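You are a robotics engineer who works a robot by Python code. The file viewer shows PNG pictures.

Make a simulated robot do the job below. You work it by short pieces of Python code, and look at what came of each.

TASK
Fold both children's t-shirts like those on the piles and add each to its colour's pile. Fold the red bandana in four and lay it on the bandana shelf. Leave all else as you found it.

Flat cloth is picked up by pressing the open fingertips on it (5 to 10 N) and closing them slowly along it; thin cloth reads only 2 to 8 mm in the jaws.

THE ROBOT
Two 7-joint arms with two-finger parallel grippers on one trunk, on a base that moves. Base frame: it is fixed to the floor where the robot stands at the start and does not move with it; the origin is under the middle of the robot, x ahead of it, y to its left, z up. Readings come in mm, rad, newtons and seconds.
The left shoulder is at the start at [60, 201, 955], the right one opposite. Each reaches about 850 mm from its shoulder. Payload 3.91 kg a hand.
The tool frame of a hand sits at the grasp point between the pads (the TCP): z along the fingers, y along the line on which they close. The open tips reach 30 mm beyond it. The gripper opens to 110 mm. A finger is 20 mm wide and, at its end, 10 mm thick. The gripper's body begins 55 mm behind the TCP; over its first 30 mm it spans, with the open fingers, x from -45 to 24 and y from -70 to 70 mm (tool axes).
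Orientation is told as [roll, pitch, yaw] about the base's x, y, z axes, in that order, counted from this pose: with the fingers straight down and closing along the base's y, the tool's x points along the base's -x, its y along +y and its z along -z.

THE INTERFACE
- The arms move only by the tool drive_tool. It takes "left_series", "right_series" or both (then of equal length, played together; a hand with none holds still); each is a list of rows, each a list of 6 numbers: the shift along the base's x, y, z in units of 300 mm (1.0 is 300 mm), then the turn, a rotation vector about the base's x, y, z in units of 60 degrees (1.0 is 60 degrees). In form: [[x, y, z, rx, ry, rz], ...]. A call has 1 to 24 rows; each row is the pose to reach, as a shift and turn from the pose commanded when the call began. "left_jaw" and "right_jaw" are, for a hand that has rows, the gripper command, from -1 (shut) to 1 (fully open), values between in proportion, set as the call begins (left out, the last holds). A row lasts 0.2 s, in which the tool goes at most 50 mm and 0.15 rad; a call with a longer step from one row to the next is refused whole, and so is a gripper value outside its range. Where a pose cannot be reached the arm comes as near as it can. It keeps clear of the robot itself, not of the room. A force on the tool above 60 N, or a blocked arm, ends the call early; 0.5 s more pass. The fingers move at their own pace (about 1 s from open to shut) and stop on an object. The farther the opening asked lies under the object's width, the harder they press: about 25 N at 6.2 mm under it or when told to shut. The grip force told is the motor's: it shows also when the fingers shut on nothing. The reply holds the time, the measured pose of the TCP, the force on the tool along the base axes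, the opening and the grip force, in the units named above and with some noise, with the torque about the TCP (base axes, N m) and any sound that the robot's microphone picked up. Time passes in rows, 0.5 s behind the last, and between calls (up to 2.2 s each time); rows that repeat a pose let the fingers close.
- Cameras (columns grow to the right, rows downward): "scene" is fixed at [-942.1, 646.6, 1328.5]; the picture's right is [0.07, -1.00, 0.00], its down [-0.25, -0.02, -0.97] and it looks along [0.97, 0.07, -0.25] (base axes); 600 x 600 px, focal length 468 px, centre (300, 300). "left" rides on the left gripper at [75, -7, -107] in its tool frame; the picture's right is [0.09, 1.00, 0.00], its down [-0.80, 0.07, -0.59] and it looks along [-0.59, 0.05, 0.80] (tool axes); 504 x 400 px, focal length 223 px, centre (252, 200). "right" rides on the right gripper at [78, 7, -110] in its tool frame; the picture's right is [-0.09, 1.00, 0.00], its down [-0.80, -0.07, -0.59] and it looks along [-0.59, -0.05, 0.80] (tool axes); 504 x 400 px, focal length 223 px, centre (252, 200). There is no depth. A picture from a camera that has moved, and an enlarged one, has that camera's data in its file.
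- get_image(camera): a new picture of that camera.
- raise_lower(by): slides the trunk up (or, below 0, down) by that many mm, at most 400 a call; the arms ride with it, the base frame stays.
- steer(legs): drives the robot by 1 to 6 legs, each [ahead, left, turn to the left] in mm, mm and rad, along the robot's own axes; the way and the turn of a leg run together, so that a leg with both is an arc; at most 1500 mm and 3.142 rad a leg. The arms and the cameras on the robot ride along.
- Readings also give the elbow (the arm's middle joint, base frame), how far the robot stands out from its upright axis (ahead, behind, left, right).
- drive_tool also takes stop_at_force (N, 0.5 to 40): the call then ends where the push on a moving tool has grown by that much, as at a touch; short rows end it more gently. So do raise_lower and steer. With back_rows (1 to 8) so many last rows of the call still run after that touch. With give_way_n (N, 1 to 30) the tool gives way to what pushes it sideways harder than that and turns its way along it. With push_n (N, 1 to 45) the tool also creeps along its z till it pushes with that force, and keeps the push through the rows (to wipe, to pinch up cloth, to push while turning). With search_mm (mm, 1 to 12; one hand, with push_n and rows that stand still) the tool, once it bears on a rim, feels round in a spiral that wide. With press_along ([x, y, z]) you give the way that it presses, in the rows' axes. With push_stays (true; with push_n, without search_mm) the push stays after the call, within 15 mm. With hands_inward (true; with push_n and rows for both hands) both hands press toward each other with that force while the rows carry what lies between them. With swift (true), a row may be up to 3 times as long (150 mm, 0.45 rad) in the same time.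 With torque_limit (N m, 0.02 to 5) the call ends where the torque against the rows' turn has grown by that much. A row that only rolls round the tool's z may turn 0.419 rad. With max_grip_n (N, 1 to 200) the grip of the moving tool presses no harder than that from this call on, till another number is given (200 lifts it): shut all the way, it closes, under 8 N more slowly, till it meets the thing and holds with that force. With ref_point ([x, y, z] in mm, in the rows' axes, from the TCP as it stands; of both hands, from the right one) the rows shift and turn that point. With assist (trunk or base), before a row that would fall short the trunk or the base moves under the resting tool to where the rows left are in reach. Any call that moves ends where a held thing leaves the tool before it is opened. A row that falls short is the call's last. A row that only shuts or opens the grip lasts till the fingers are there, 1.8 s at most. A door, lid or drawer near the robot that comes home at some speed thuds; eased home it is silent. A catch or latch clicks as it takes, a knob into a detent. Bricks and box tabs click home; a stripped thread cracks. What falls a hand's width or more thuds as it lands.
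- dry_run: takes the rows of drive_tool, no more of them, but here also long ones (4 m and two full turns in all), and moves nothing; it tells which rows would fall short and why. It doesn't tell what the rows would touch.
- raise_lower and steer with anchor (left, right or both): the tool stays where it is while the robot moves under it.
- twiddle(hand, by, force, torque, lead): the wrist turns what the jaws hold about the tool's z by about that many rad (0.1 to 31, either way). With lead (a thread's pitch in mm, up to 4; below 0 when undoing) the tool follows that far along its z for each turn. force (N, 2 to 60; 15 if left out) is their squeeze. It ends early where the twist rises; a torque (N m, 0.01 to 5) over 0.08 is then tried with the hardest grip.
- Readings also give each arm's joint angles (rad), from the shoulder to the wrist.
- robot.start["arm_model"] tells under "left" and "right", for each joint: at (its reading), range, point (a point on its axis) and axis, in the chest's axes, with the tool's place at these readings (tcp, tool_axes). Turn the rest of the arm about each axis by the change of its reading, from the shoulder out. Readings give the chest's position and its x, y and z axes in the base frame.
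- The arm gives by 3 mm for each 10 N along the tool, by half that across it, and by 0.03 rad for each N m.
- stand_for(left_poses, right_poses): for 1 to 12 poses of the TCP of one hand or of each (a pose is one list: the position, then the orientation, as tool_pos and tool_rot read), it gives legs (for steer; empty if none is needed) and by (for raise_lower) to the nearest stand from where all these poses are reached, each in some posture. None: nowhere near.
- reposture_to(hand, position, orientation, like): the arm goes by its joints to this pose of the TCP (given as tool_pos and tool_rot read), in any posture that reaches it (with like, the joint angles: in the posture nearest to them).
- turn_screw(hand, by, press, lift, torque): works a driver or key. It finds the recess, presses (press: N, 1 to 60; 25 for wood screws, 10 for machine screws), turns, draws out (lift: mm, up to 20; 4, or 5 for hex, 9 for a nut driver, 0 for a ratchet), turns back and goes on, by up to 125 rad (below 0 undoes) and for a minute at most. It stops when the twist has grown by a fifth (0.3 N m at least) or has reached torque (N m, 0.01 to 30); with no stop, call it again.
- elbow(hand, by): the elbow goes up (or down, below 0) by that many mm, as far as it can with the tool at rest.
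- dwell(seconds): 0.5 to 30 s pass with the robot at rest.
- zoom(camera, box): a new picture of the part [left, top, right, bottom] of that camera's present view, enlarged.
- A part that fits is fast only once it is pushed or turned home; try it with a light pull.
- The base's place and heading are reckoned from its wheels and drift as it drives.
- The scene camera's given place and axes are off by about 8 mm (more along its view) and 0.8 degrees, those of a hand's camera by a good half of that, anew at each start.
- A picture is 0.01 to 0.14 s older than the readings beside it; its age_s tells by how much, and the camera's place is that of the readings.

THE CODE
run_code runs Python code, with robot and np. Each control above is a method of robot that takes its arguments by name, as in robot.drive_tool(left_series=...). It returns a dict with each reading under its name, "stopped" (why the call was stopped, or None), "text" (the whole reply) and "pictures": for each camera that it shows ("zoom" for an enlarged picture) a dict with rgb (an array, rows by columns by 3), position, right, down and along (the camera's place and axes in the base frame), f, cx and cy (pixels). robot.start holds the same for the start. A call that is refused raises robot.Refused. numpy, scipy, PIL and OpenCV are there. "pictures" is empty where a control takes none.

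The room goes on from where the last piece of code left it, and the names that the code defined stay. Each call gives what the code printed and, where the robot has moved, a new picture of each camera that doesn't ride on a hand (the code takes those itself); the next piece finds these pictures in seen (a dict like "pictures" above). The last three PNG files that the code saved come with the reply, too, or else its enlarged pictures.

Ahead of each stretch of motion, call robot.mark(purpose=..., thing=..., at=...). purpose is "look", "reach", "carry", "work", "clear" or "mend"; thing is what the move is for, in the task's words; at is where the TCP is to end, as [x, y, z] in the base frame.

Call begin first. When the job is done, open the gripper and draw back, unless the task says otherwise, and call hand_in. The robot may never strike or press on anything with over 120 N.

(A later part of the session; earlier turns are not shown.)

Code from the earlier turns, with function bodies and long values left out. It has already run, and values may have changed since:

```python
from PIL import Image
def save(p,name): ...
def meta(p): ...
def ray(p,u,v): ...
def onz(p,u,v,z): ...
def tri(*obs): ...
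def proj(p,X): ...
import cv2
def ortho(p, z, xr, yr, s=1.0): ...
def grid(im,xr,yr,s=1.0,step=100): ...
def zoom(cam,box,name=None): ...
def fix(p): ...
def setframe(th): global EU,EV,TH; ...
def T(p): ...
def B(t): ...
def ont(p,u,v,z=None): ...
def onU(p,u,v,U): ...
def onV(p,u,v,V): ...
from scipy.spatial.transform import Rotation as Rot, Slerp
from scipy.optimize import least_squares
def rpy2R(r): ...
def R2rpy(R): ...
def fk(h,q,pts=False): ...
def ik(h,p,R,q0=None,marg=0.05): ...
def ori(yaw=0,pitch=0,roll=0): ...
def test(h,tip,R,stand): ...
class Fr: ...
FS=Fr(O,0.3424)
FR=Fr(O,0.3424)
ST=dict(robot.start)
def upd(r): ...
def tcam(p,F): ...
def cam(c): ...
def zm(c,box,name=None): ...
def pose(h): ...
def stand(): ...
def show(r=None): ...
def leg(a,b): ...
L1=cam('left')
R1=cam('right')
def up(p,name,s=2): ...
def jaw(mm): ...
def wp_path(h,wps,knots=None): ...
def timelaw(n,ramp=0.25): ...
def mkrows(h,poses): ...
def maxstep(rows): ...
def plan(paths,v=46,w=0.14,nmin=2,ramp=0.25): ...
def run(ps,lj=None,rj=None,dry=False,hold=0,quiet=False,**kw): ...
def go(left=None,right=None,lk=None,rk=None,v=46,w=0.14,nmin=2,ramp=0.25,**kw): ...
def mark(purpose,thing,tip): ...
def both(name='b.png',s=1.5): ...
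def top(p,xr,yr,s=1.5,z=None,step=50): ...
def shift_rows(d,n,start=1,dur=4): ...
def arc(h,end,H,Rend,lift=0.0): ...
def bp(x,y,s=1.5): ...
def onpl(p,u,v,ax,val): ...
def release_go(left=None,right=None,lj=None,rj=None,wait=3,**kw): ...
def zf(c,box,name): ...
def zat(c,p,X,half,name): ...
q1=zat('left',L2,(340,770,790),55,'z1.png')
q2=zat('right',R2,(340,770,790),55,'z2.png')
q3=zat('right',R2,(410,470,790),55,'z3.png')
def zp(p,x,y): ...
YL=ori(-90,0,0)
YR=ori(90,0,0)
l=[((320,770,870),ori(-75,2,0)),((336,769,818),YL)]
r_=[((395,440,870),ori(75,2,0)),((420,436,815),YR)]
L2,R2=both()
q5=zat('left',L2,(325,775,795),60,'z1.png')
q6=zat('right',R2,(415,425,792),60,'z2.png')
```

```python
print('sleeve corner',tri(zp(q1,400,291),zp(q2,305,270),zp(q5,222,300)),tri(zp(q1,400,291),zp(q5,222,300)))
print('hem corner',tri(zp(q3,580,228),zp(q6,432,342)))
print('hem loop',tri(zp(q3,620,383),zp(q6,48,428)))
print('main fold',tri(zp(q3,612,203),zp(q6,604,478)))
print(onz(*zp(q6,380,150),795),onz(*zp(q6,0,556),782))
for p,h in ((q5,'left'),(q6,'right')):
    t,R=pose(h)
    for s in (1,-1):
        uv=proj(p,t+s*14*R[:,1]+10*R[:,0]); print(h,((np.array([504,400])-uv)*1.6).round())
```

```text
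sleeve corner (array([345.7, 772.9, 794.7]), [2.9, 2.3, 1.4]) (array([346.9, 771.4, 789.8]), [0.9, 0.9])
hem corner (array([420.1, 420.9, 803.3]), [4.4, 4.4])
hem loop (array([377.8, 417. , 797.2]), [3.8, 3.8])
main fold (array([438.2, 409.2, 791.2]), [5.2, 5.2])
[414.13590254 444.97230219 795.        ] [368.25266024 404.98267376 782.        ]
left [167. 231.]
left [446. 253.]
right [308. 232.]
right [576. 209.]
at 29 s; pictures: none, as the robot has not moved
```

```python
def full(p):
    q=dict(p); q['f']=222.9;q['cx']=252.;q['cy']=200.; return q
def adj(p,c):
    M=np.array([p['right'],p['down'],p['along']],float).T
    q=dict(p); q['position']=np.array(p['position'])+M@c[:3]
    M2=M@Rot.from_rotvec(c[3:6]/1000).as_matrix(); q['right'],q['down'],q['along']=M2.T
    return q
La=full(q1);Ra=full(q3)
def unit(v): v=np.array(v,float); return v/np.linalg.norm(v)
def toolcam(p,h):
    t,R=pose(h); q=dict(p); q['position']=(p['position']-(t-30*R[:,2]))@R
    for k in ('right','down','along'): q[k]=np.array(p[k])@R
    return q
TL=toolcam(L2,'left');TR=toolcam(R2,'right'); print(TL['position'],TR['position'])
def zq(p,x,y):
    _,u,v=zp(p,x,y); return (252+(u-p['cx'])*222.9/p['f'],200+(v-p['cy'])*222.9/p['f'])
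obs=[('r',R1,'hem',(136,42)),('r',R1,'pit',(304.5,22.5)),('r',R1,'cn',(408,92.5)),('r',R1,'cf',(391.5,148)),
('l',L1,'pit',(47,63)),('l',L1,'und',(23.5,33)),('l',L1,'cn',(188,151)),('l',L1,'cf',(191.5,199)),
('l',La,'pit',bp(455,474)),('l',La,'und',bp(477,524)),('r',Ra,'hem',bp(1204,553)),('r',Ra,'pit',bp(822,594)),
('l',L2,'pit',bp(590,298)),('l',L2,'und',bp(637,284)),
('l',La,'sc',zq(q1,400,291)),('r',Ra,'sc',zq(q2,305,270)),('l',L2,'sc',zq(q5,222,300)),
('r',Ra,'hc',zq(q3,580,228)),('r',R2,'hc',zq(q6,432,342)),('r',Ra,'hl',zq(q3,620,383)),('r',R2,'hl',zq(q6,48,428))]
fing=[('l',14,zq(q5,200,246)),('l',-14,zq(q5,470,268)),('r',14,zq(q6,229,241)),('r',-14,zq(q6,507,214)),
('l',55,(325.5,162.5)),('l',-55,(173,149.5)),('r',55,(340,152)),('r',-55,(183.5,166))]
names=['hem','pit','cn','cf','und','sc','hc','hl']
X0=np.array([(196,410,783),(196,700,783),(310,905,783),(422,905,783),(160,686,783),(345,771,797),(425,422,797),(380,419,793)],float)
def res(x):
    c={'l':x[:6],'r':x[6:12]};X=x[12:].reshape(-1,3);o=[]
    for h,p,n,uv in obs: o+=list((proj(adj(p,c[h]),X[names.index(n)])-uv)/0.8)
    for h,y,uv in fing: o+=list((proj(adj(TL if h=='l' else TR,c[h]),[10,y,30])-uv)/0.8)
    o+=list(x[:12]/np.array([4.5]*3+[8]*3+[4.5]*3+[8]*3)); o+=list((X[:5,2]-783)/1)
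    return np.array(o)
s=least_squares(res,np.r_[np.zeros(12),X0.ravel()],loss='soft_l1')
print(s.x[:12].round(1));print(dict(zip(names,s.x[12:].reshape(-1,3).round(1).tolist())));print(s.fun.round(1))
```

```text
[  75.79276479   -7.41935366 -105.62684316] [  78.86587984    7.98667136 -110.67653807]
[  3.8   2.4 -11.5  -6.1  -1.5 -29.7  -9.2  -0.8  -2.5 -12.9   7.8  -0.7]
{'hem': [196.8, 404.8, 783.0], 'pit': [196.8, 693.0, 782.8], 'cn': [313.3, 904.2, 782.7], 'cf': [428.8, 905.6, 782.9], 'und': [160.5, 676.5, 783.9], 'sc': [349.2, 773.6, 794.4], 'hc': [425.8, 416.2, 805.2], 'hl': [383.7, 413.1, 797.8]}
[-0.5  4.7 -2.4  7.7  0.6  0.2  0.3  0.  -0.2  4.3  0.3  4.2 -0.5 -0.1
 -0.3  0.1 -1.1 -1.3 -2.3 -1.2  0.3 -0.8  0.9 -0.  -0.3 -1.  -0.  -1.1
  0.5  0.2 -0.  -0.8  0.2  0.3 -1.2 -0.6 -0.2  0.3 -0.1 -0.  -0.   0.
 -0.4  1.1  1.7 -0.1 -0.8  0.5  1.5 -0.6  0.4  3.3  0.2 -1.5 -0.1  0.6
  0.  -1.3  0.8  0.5 -2.6 -0.8 -0.2 -3.7 -2.  -0.2 -0.6 -1.6  1.  -0.1
 -0.  -0.2 -0.3 -0.1  0.9]
at 29 s; pictures: none, as the robot has not moved
```

```python
obs=[(h,p,(n+'0' if (p is R1 or p is L1) else n),uv) for h,p,n,uv in obs if not (p is R1 and n=='hem') and not (p is L1 and n=='und')]
names=['hem','pit','cn0','cf0','und','pit0','sc','hc','hl']
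X0=np.array([(196,410,783),(196,700,783),(310,905,783),(422,905,783),(160,686,783),(190,700,783),(345,771,797),(425,422,797),(380,419,793)],float)
obs.append(('r',R2,'hem_',(0,0))); obs.pop()
def res(x):
    c={'l':x[:6],'r':x[6:12]};X=x[12:].reshape(-1,3);o=[]
    for h,p,n,uv in obs: o+=list((proj(adj(p,c[h]),X[names.index(n)])-uv)/0.8)
    for h,y,uv in fing: o+=list((proj(adj(TL if h=='l' else TR,c[h]),[10,y,30])-uv)/1.2)
    o+=list(x[:12]/np.array([4.5]*3+[8]*3+[4.5]*3+[8]*3)); o+=list((X[:6,2]-783)/1)
    return np.array(o)
s=least_squares(res,np.r_[np.zeros(12),X0.ravel()],loss='soft_l1')
print(s.x[:12].round(1));print(dict(zip(names,s.x[12:].reshape(-1,3).round(1).tolist())));print(s.fun.round(1))
```

```text
[  4.    3.2 -11.6  -3.8  -6.9  -8.   -8.7   1.3  -1.3   3.1   5.7   7.6]
{'hem': [194.3, 406.3, 783.0], 'pit': [196.1, 695.4, 782.7], 'cn0': [310.2, 904.7, 782.9], 'cf0': [424.7, 904.0, 783.0], 'und': [159.4, 680.4, 783.3], 'pit0': [184.6, 698.7, 782.8], 'sc': [349.1, 773.2, 794.8], 'hc': [425.4, 417.7, 800.3], 'hl': [382.2, 414.6, 793.6]}
[ 0.3 -0.1  0.2 -0.1 -0.1 -0.1 -0.3  0.2 -0.2  0.1  0.1  0.1 -0.5 -0.1
 -0.7  0.1 -0.  -0.   0.3  0.2 -0.  -0.  -0.  -0.9  1.1  0.5 -0.4 -0.2
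 -0.2  0.2 -0.  -0.  -0.   0.   0.8  0.3  0.1 -0.2 -0.3 -0.1  1.1 -0.2
 -0.9  0.4  0.5 -0.   0.4  0.3  0.2  0.  -0.2 -0.  -0.6 -0.   0.9  0.7
 -2.6 -0.5 -0.9 -1.  -1.9  0.3 -0.3  0.4  0.7  0.9  0.  -0.3 -0.1  0.
  0.3 -0.2]
at 29 s; pictures: none, as the robot has not moved
```

```python
CAL={'left':s.x[:6].copy(),'right':s.x[6:12].copy()}
HIST=[]
def cam(c):
    p=robot.get_image(camera=c)['pictures'][c]
    q=tcam(fix(p),FS) if c=='scene' else adj(tcam(p,FR),CAL[c])
    HIST.append((c,ST['time'],q)); return q
def zm(c,box,name=None):
    p=zoom(c,box,name)
    return tcam(fix(p),FS) if c=='scene' else adj(tcam(p,FR),CAL[c])
def tips(half=60,name='t.png'):
    ims=[];out=[]
    for h in ('left','right'):
        p=cam(h); u,v=proj(p,pose(h)[0]); q=zm(h,[u-half,v-half*.95,u+half,v+half*.65]); out.append(q)
        ims.append(cv2.resize(q['rgb'][::-1,::-1],None,fx=1.5,fy=1.5,interpolation=cv2.INTER_CUBIC))
    Image.fromarray(np.hstack(ims)).save(name); return out
go([((339,770,789),YL)],[((413,432,790),YR)],v=10)
tips();
```

```text
left tip [339.  770.6 788.9] z [ 0. -0. -1.] y [ 1. -0.  0.] F [-0.1 -0.3  0.7] open 28.1 grip 0.8 q [-0.22  0.9  -0.33  1.62 -0.16  0.65 -1.44]
right tip [413.2 432.  789.5] z [-0.  0. -1.] y [-1.  0.  0.] F [0.5 0.4 0.6] open 28.1 grip 0.1 q [-0.12  1.06 -0.06  1.26 -0.38  0.89 -1.23]
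t 30.1 stand [-1.66226e+02  5.68621e+02  6.00000e-03] chest z 1054.4
at 30 s; pictures: scene, t.png
```

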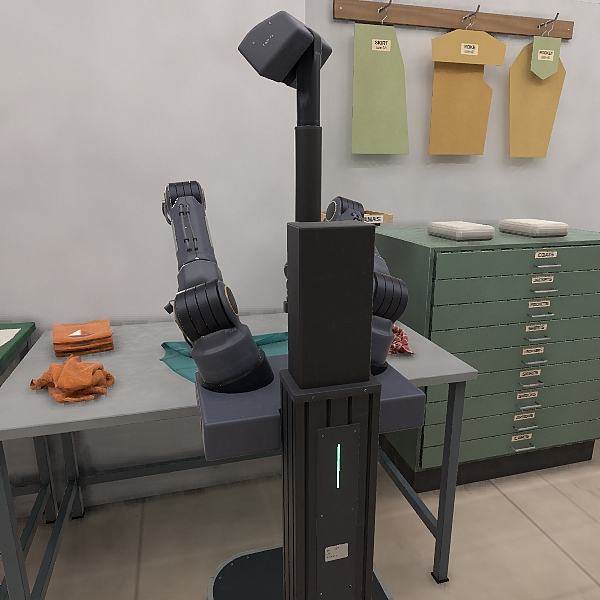

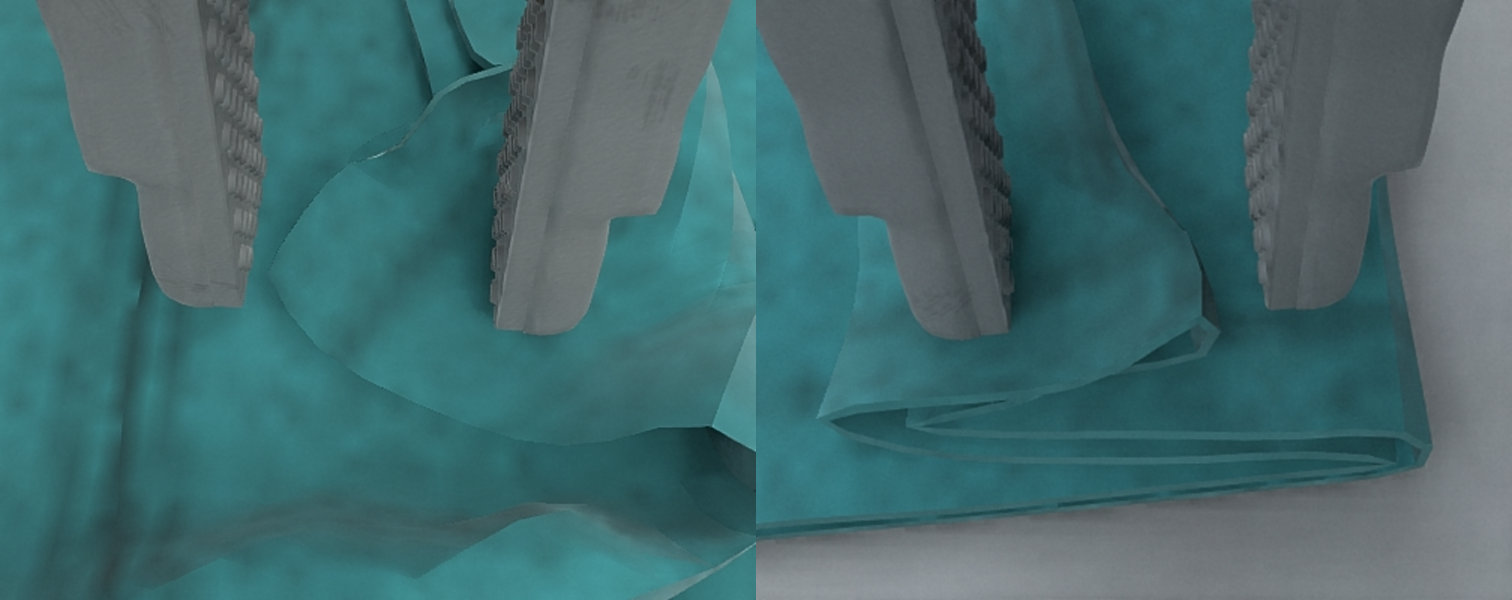

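```python
r=upd(robot.drive_tool(left_series=shift_rows([0,0,0],6),right_series=shift_rows([0,0,0],6),left_jaw=-1,right_jaw=-1,max_grip_n=25)); show(r)
tips();
```

```text
left tip [339.3 770.1 789. ] z [ 0. -0. -1.] y [ 1. -0.  0.] F [-0.4 -0.5  1.4] open 3.5 grip 23.4 q [-0.22  0.9  -0.32  1.62 -0.16  0.65 -1.44]
right tip [413.8 432.1 790.2] z [-0. -0. -1.] y [-1. -0.  0.] F [-0.4  0.3  1.5] open 2.7 grip 12.5 q [-0.12  1.06 -0.06  1.26 -0.38  0.9  -1.23]
t 36.4 stand [-1.66226e+02  5.68621e+02  6.00000e-03] chest z 1054.4
at 36 s; pictures: scene, t.png
```

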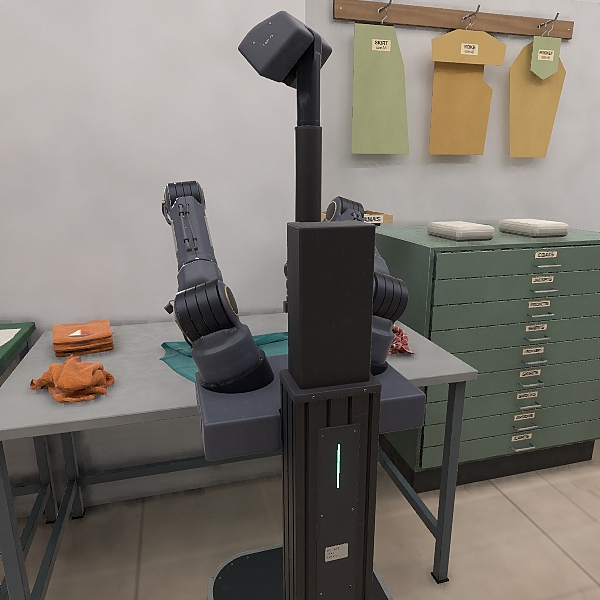

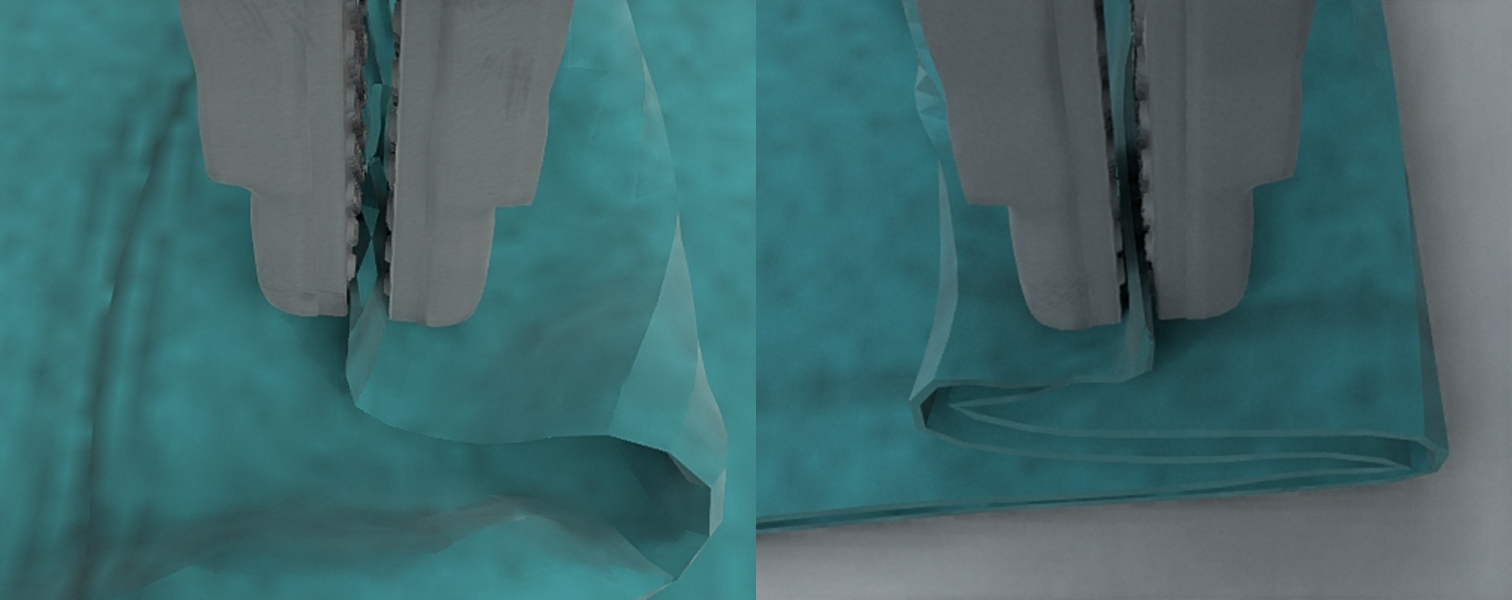

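```python
l=[((375,772,875),ori(-90,3,0)),((510,775,918),ori(-90,10,0))]; r_=[((440,430,825),ori(90,3,0)),((499,426,830),ori(90,10,0))]
go(l,r_,lk=[.42,1],rk=[.42,1],dry=True)
mark('mend','teal t-shirt',(510,775,918))
go(l,r_,lk=[.42,1],rk=[.42,1],v=32)
L2,R2=both()
```

```text
7 rows; every row is in reach
left tip [509.8 775.3 917. ] z [ 0.17  0.   -0.99] y [0.99 0.   0.17] F [-0.  -0.3  0. ] open 3.5 grip 23.6 q [-0.18  1.   -0.29  0.91 -0.12  1.09 -1.51]
right tip [498.8 426.2 829.8] z [ 0.18 -0.   -0.98] y [-0.98  0.   -0.18] F [ 0.   0.3 -0.1] open 2.7 grip 13.1 q [-0.12  1.1  -0.06  1.03 -0.4   0.9  -1.26]
t 39.1 stand [-1.66226e+02  5.68621e+02  6.00000e-03] chest z 1055.0
at 40 s; pictures: scene, b.png
```

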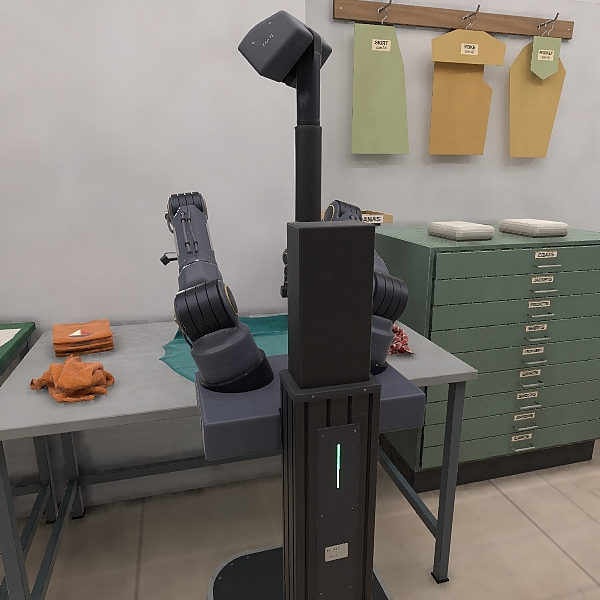

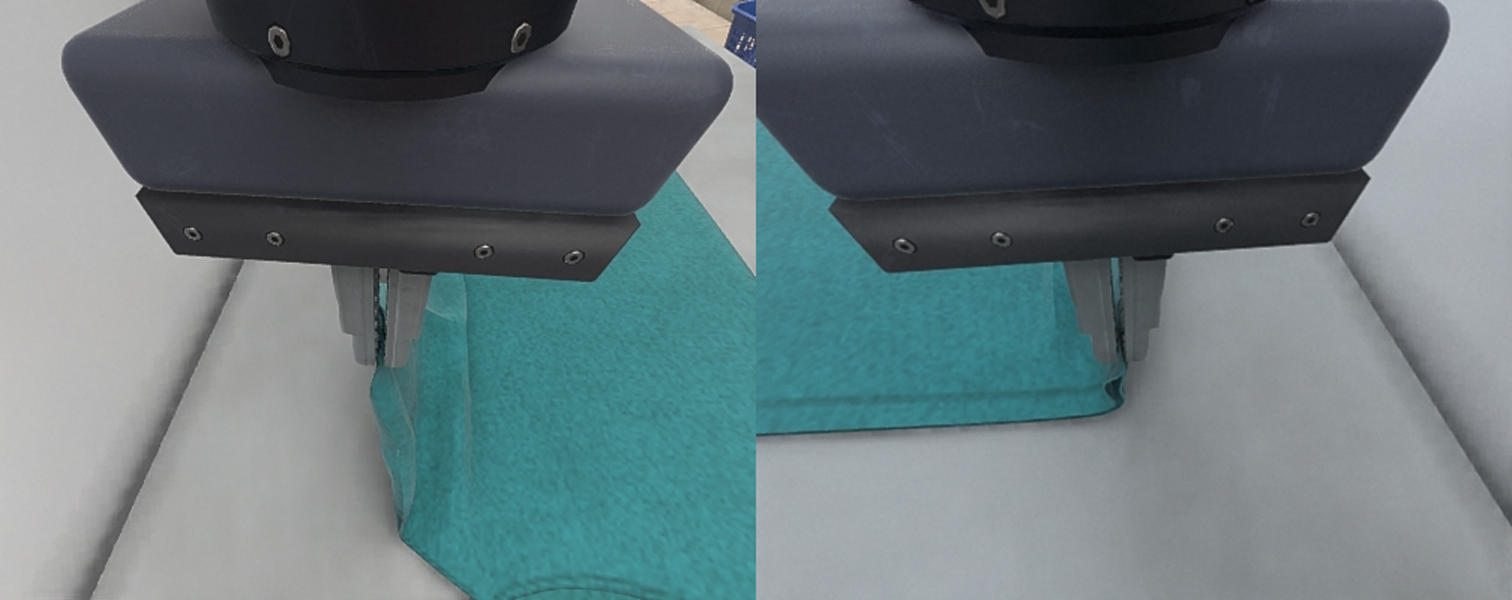

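```python
l=[((460,776,925),ori(-90,18,0)),((370,777,885),ori(-90,33,0)),((311,778,799),ori(-90,45,0))]
r_=[((475,426,834),ori(90,18,0)),((437,426,826),ori(90,33,0)),((412,426,799),ori(90,45,0))]
k=[.22,.6,1]
go(l,r_,lk=k,rk=k,dry=True)
mark('work','teal t-shirt',(311,778,799))
go(l,r_,lk=k,rk=k,v=30)
L2,R2=both()
Image.fromarray(np.hstack([top(L2,(200,550),(700,950),2),top(R2,(200,550),(350,600),2)])).save('o.png')
```

```text
8 rows; every row is in reach
left tip [310.6 778.5 799.5] z [ 0.7   0.01 -0.71] y [ 0.71 -0.    0.7 ] F [ 0.3 -0.4  0.3] open 3.1 grip 22.8 q [-0.49  1.   -0.68  2.3  -0.13 -0.8  -1.29]
right tip [412.3 425.9 799. ] z [ 0.7   0.   -0.71] y [-0.71 -0.01 -0.7 ] F [-0.6  0.2  0.2] open 2.3 grip 12.0 q [-0.71  1.21 -0.85  1.94 -0.3  -0.5  -0.82]
t 42.8 stand [-1.66226e+02  5.68621e+02  6.00000e-03] chest z 1055.2
at 43 s; pictures: scene, b.png, o.png
```

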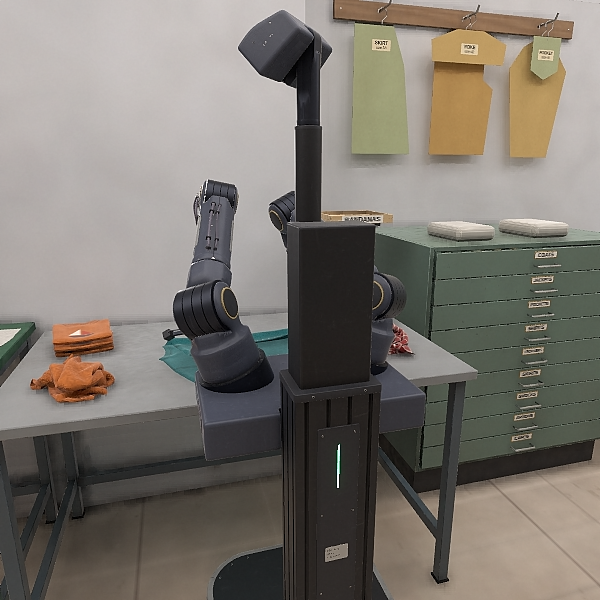

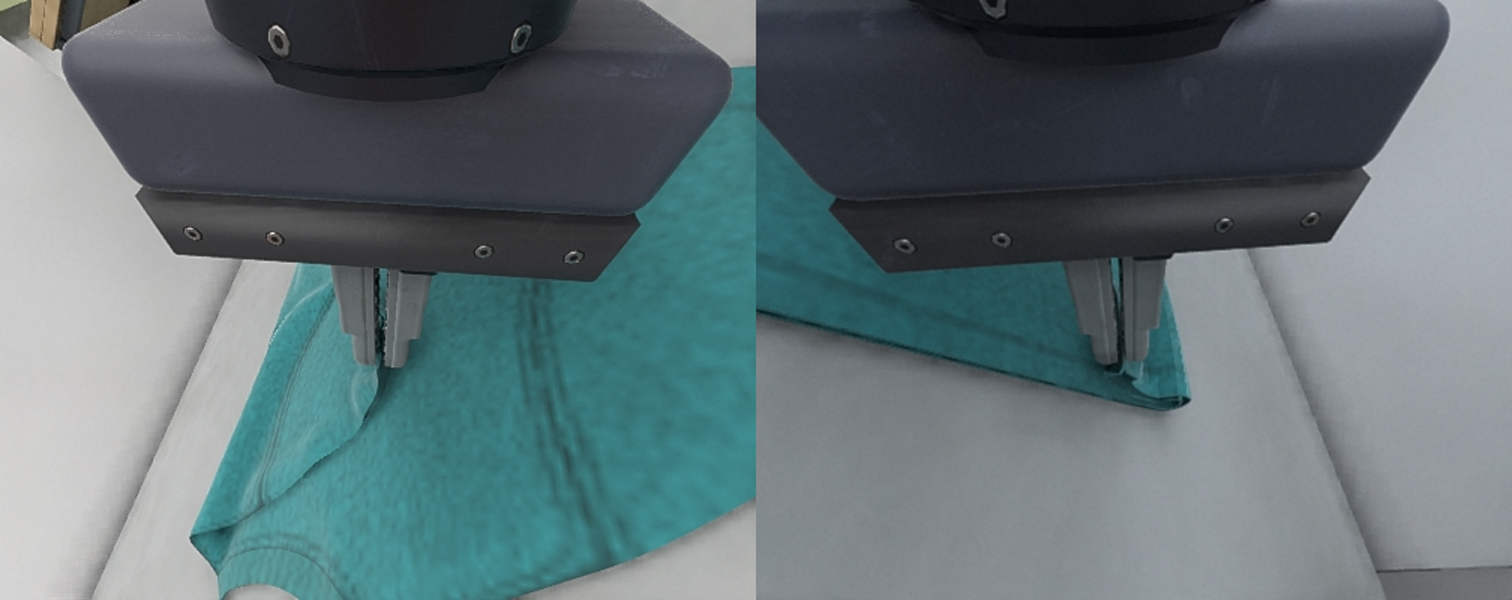

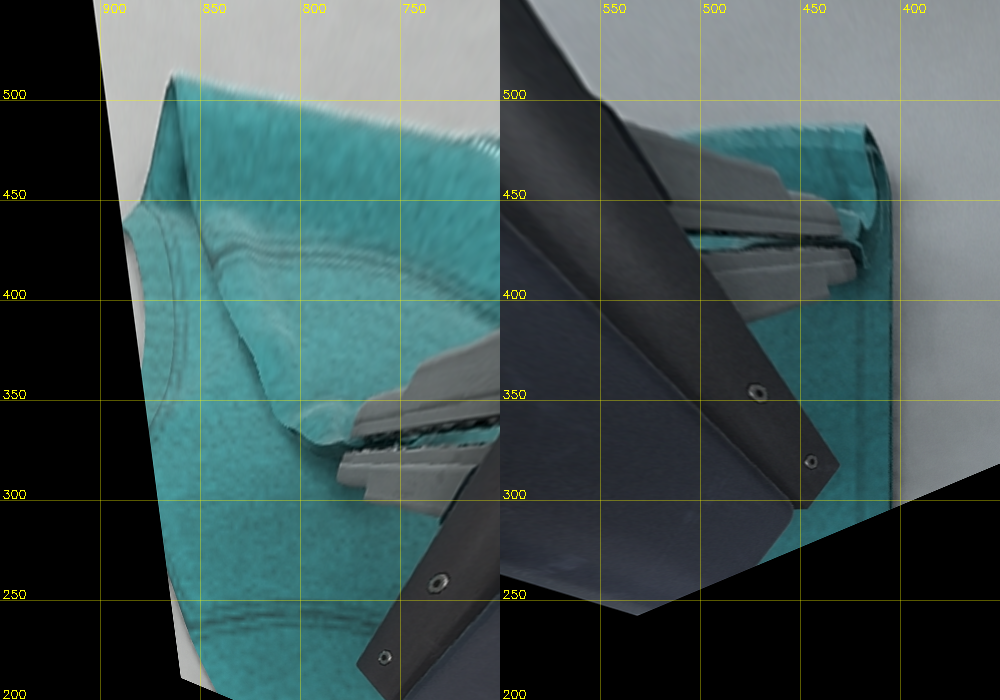

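```python
go([((301,776,799),ori(-90,45,0))],[((410,425,799),ori(90,45,0))],v=10,quiet=True)
l=[((268,776,822),ori(-90,43,0)),((175,775,930),ori(-90,8,0))]; r_=[((378,425,822),ori(90,43,0)),((260,430,930),ori(90,8,0))]
mark('clear','teal t-shirt',(175,775,930))
release_go(l,r_,lj=22,rj=22,wait=3)
L2,R2=both()
Image.fromarray(np.hstack([top(L2,(50,550),(550,950),1.5),top(R2,(50,550),(350,850),1.5)])).save('o.png')
```

```text
left tip [175.  775.  929.9] z [ 0.14 -0.01 -0.99] y [0.99 0.   0.14] F [ 0.1 -0.1 -0.2] open 22.2 grip 0.0 q [-1.09  0.25 -1.04  2.28 -0.23  0.62 -1.35]
right tip [259.2 429.5 930.3] z [ 0.14 -0.   -0.99] y [-0.99  0.   -0.14] F [ 0.2  0.  -0.1] open 22.6 grip 0.1 q [-0.5   0.42 -0.3   1.99 -0.39  0.73 -1.07]
t 46.7 stand [-1.66226e+02  5.68621e+02  6.00000e-03] chest z 1055.2
at 47 s; pictures: scene, b.png, o.png
```

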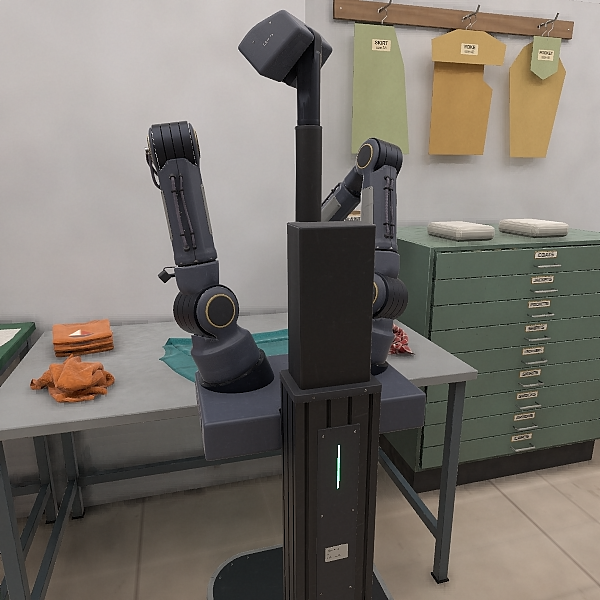

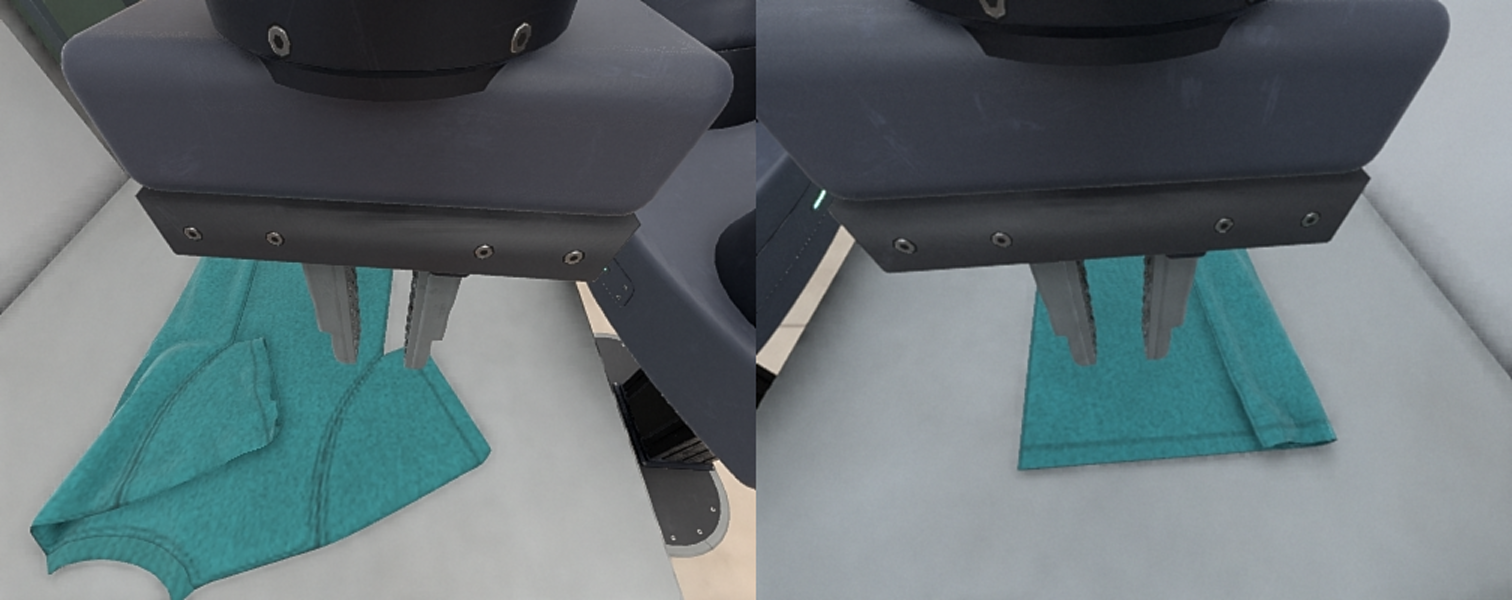

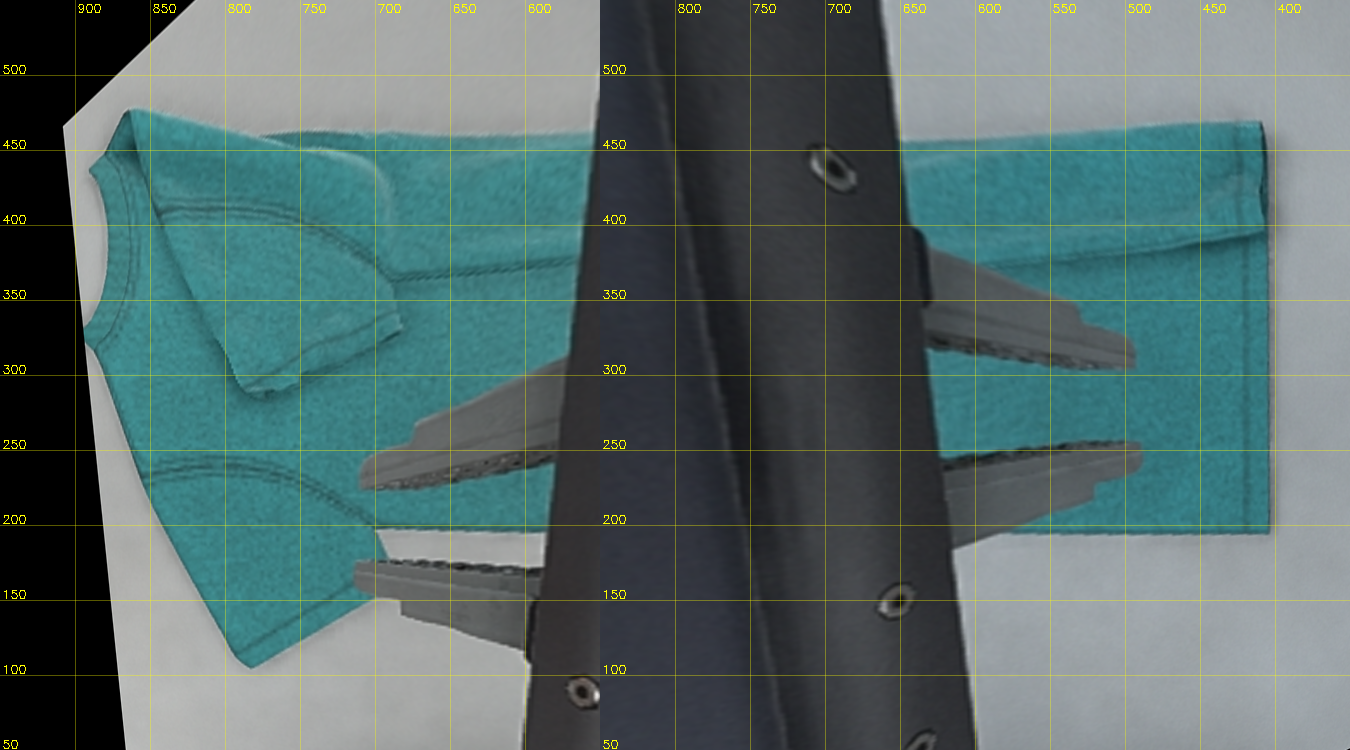

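```python
l=[((130,779,850),ori(-90,2,0)),((123,780,797),YL)]; r_=[((218,422,850),ori(90,2,0)),((210,420,797),YR)]
go(l,r_,dry=True)
mark('reach','teal t-shirt',(123,780,782))
go(l,r_,lj=26,rj=26,v=40)
def press(hands=('left','right'),n=7,f=6,d=None,**kw):
    a={h+'_series':shift_rows((d or {}).get(h,[0,0,0]),n,0,2) for h in hands}
    r=upd(robot.drive_tool(**a,push_n=f,press_along=[0,0,-1],**kw)); show(r); return r
press()
tips();
```

```text
4 rows; every row is in reach
left tip [121.8 779.3 796.6] z [ 0.  0. -1.] y [ 1. -0.  0.] F [-0.  -0.1  0.2] open 26.1 grip 0.0 q [-0.48  0.65 -0.6   2.42 -0.01  0.16 -1.58]
right tip [210.4 420.2 796.1] z [ 0.  0. -1.] y [-1.  0. -0.] F [ 0.3 -0.  -0.2] open 25.4 grip 0.0 q [-0.36  0.73 -0.3   2.11 -0.4   0.4  -1.07]
t 48.2 stand [-1.66226e+02  5.68621e+02  6.00000e-03] chest z 1055.2
left tip [122.2 780.  785.3] z [ 0.  0. -1.] y [ 1. -0.  0.] F [ 0.  -0.2  0.1] open 26.1 grip 0.0 q [-0.44  0.69 -0.56  2.41 -0.01  0.11 -1.58]
right tip [210.  419.9 784. ] z [ 0.  0. -1.] y [-1.  0. -0.] F [0.3 0.2 0.1] open 25.4 grip 0.0 q [-0.35  0.77 -0.3   2.11 -0.4   0.36 -1.06]
t 50.0 stand [-1.66226e+02  5.68621e+02  6.00000e-03] chest z 1055.2
at 50 s; pictures: scene, t.png
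```

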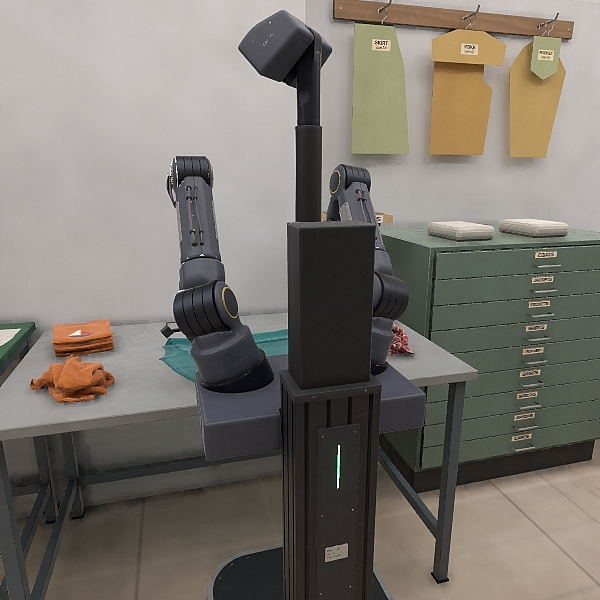

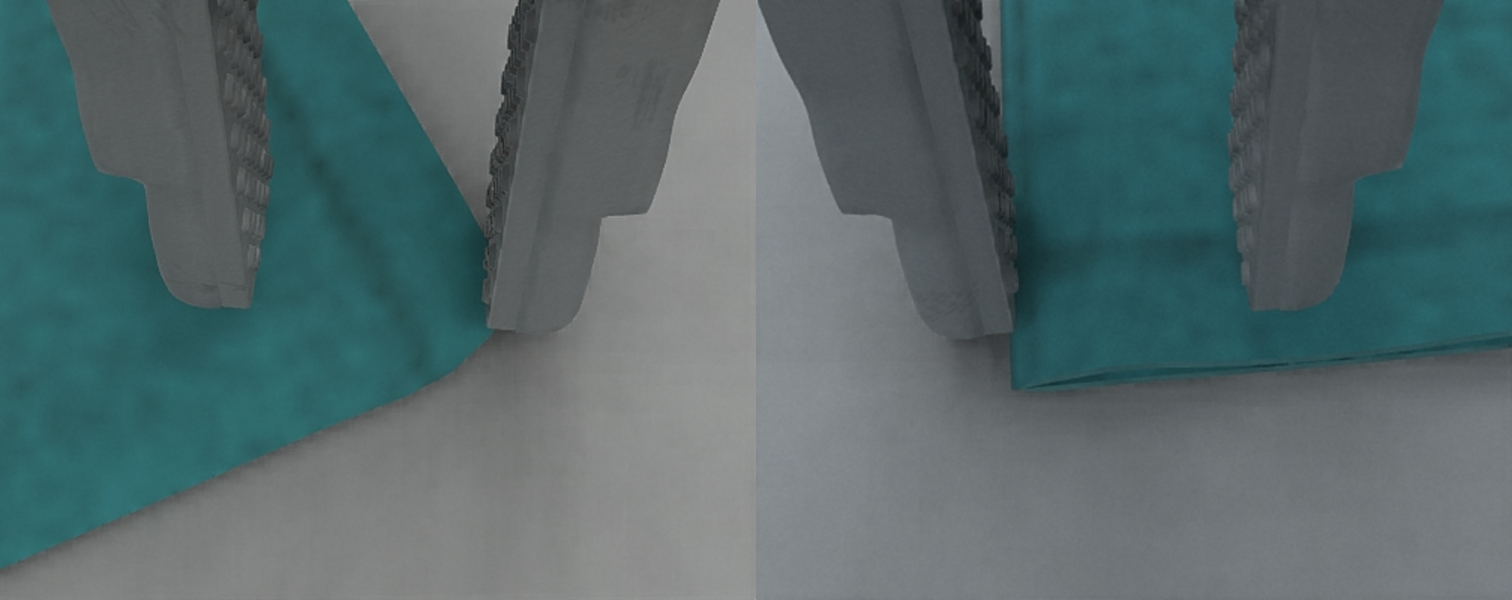

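```python
press(n=5)
def close(hands=('left','right'),d=None,n=7,f=6,g=25,**kw):
    a={h+'_series':shift_rows((d or {}).get(h,[0,0,0]),n,1,3) for h in hands}
    a.update({h+'_jaw':-1 for h in hands})
    if f: a.update(push_n=f,press_along=[0,0,-1])
    r=upd(robot.drive_tool(**a,max_grip_n=g,**kw)); show(r); return r
mark('work','teal t-shirt',(130,780,782))
close(d={'left':[8,0,0],'right':[8,0,0]})
tips();
```

```text
left tip [122.5 779.9 782.4] z [ 0. -0. -1.] y [ 1. -0.  0.] F [ 0.1 -0.9  5. ] open 26.1 grip 0.2 q [-0.43  0.7  -0.56  2.41 -0.01  0.1  -1.58]
right tip [210.3 420.2 782.3] z [ 0. -0. -1.] y [-1.  0. -0.] F [-1.3 -0.3  6.5] open 25.4 grip 0.1 q [-0.35  0.77 -0.3   2.1  -0.4   0.35 -1.06]
t 51.2 stand [-1.66226e+02  5.68621e+02  6.00000e-03] chest z 1055.3
left tip [130.  779.8 782.4] z [-0.01 -0.   -1.  ] y [ 1. -0. -0.] F [-1.7 -0.1  6. ] open 0.0 grip 5.1 q [-0.42  0.71 -0.55  2.38 -0.01  0.13 -1.58]
right tip [218.  420.4 782.7] z [-0.  0. -1.] y [-1. -0.  0.] F [-1.3  0.8  5.7] open 3.5 grip 24.8 q [-0.32  0.78 -0.28  2.07 -0.4   0.38 -1.08]
t 57.6 stand [-1.66226e+02  5.68621e+02  6.00000e-03] chest z 1055.1
at 58 s; pictures: scene, t.png
```

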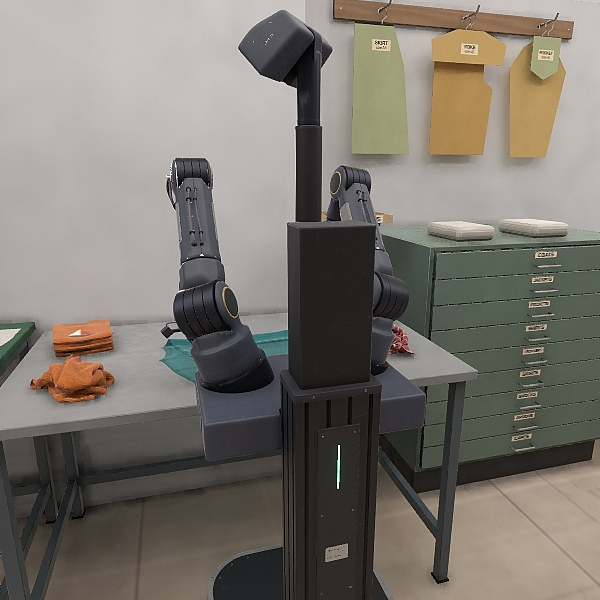

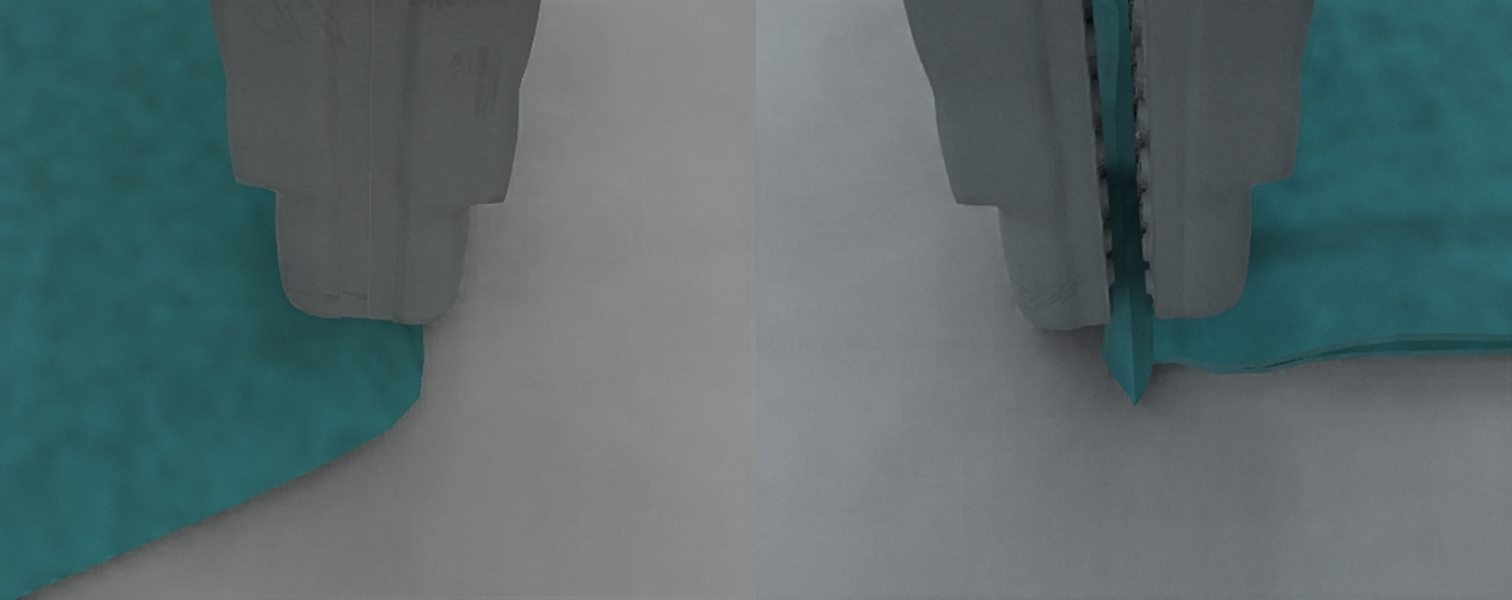

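```python
mark('mend','teal t-shirt',(135,780,800))
ps={'left':[(np.array([130,780,790.]),YL),(np.array([134,778,800.]),YL),(np.array([136,776,802.]),YL)]}
run(ps,lj=36)
q=tips(80);
Image.fromarray(top(q[0],(80,200),(720,840),5,step=20)).save('o.png')
```

```text
left tip [136.5 775.9 800.3] z [ 0.  0. -1.] y [ 1. -0.  0.] F [ 0.1  0.1 -0.2] open 35.9 grip 0.1 q [-0.5   0.65 -0.6   2.37 -0.02  0.2  -1.55]
right tip [218.1 420.4 782.8] z [-0.  0. -1.] y [-1. -0.  0.] F [-0.8  0.4  4.4] open 3.5 grip 25.1 q [-0.32  0.78 -0.28  2.07 -0.4   0.38 -1.08]
t 58.6 stand [-1.66226e+02  5.68621e+02  6.00000e-03] chest z 1055.2
at 59 s; pictures: scene, t.png, o.png
```

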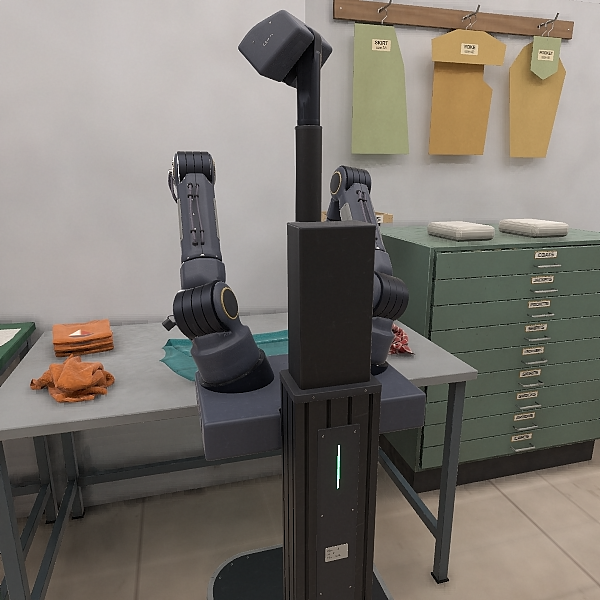

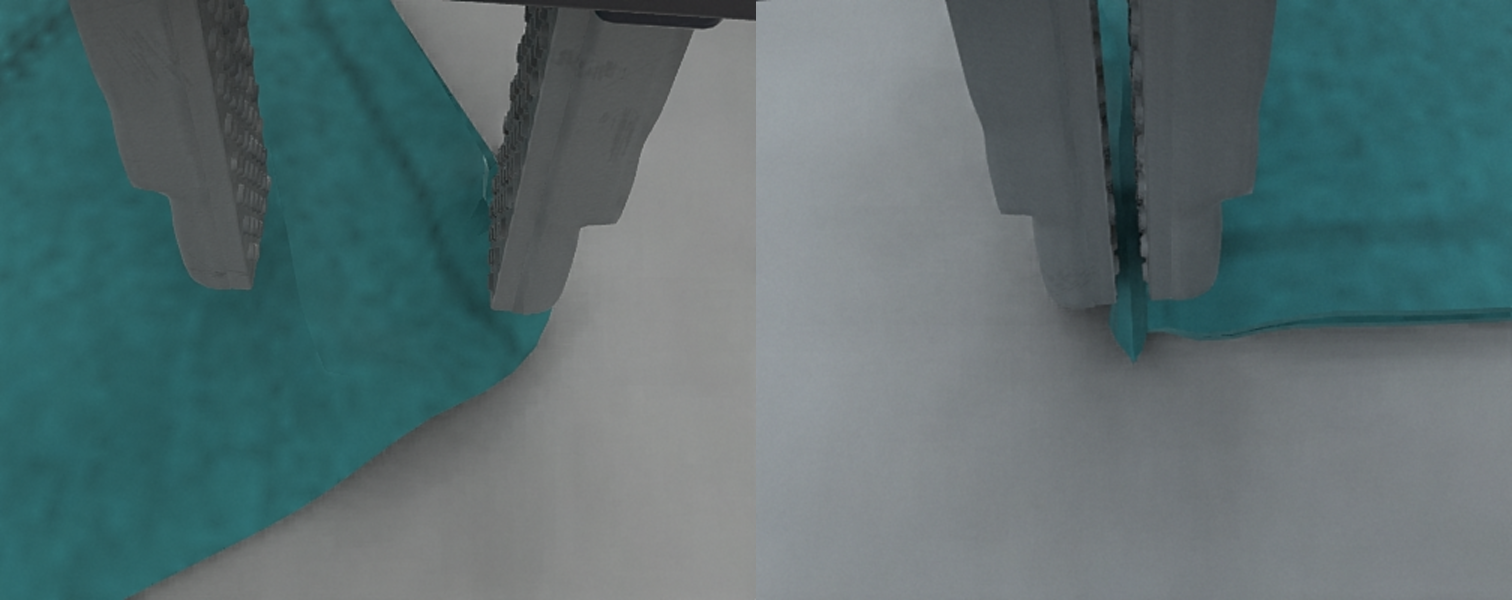

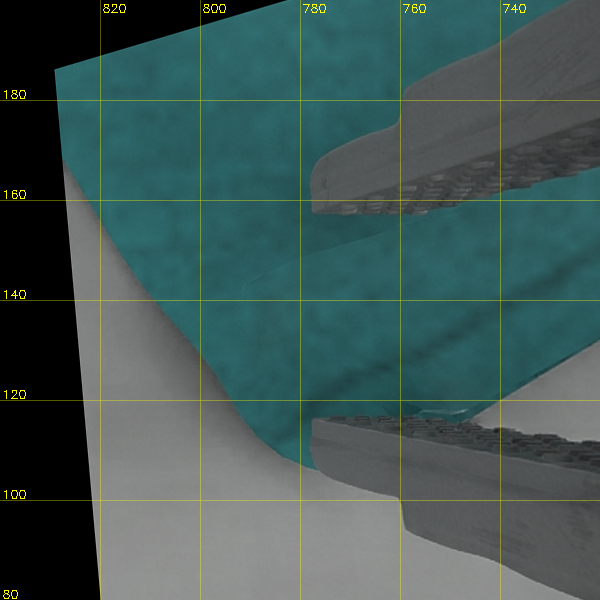

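```python
go([((135,776,786),YL)],v=12,quiet=True)
press(('left',),n=6,f=7)
close(('left',),d={'left':[8,0,0]},f=7)
tips();
```

```text
left tip [135.  775.8 782.5] z [ 0.  0. -1.] y [ 1. -0.  0.] F [ 0.1 -1.   6.5] open 35.9 grip 0.0 q [-0.44  0.72 -0.55  2.37 -0.01  0.13 -1.56]
right tip [218.1 420.3 782.7] z [-0.  0. -1.] y [-1. -0.  0.] F [-0.8  0.7  5.1] open 3.5 grip 25.2 q [-0.32  0.78 -0.28  2.07 -0.4   0.38 -1.08]
t 60.9 stand [-1.66226e+02  5.68621e+02  6.00000e-03] chest z 1055.2
left tip [141.9 775.7 782.3] z [-0. -0. -1.] y [ 1. -0. -0.] F [-1.7  0.2 10. ] open 3.1 grip 22.4 q [-0.43  0.72 -0.54  2.34 -0.02  0.16 -1.56]
right tip [218.  420.3 782.8] z [-0.  0. -1.] y [-1. -0.  0.] F [-0.7  0.6  3.9] open 3.5 grip 24.7 q [-0.32  0.78 -0.28  2.07 -0.4   0.38 -1.08]
t 63.7 stand [-1.66226e+02  5.68621e+02  6.00000e-03] chest z 1055.2
at 64 s; pictures: scene, t.png
```

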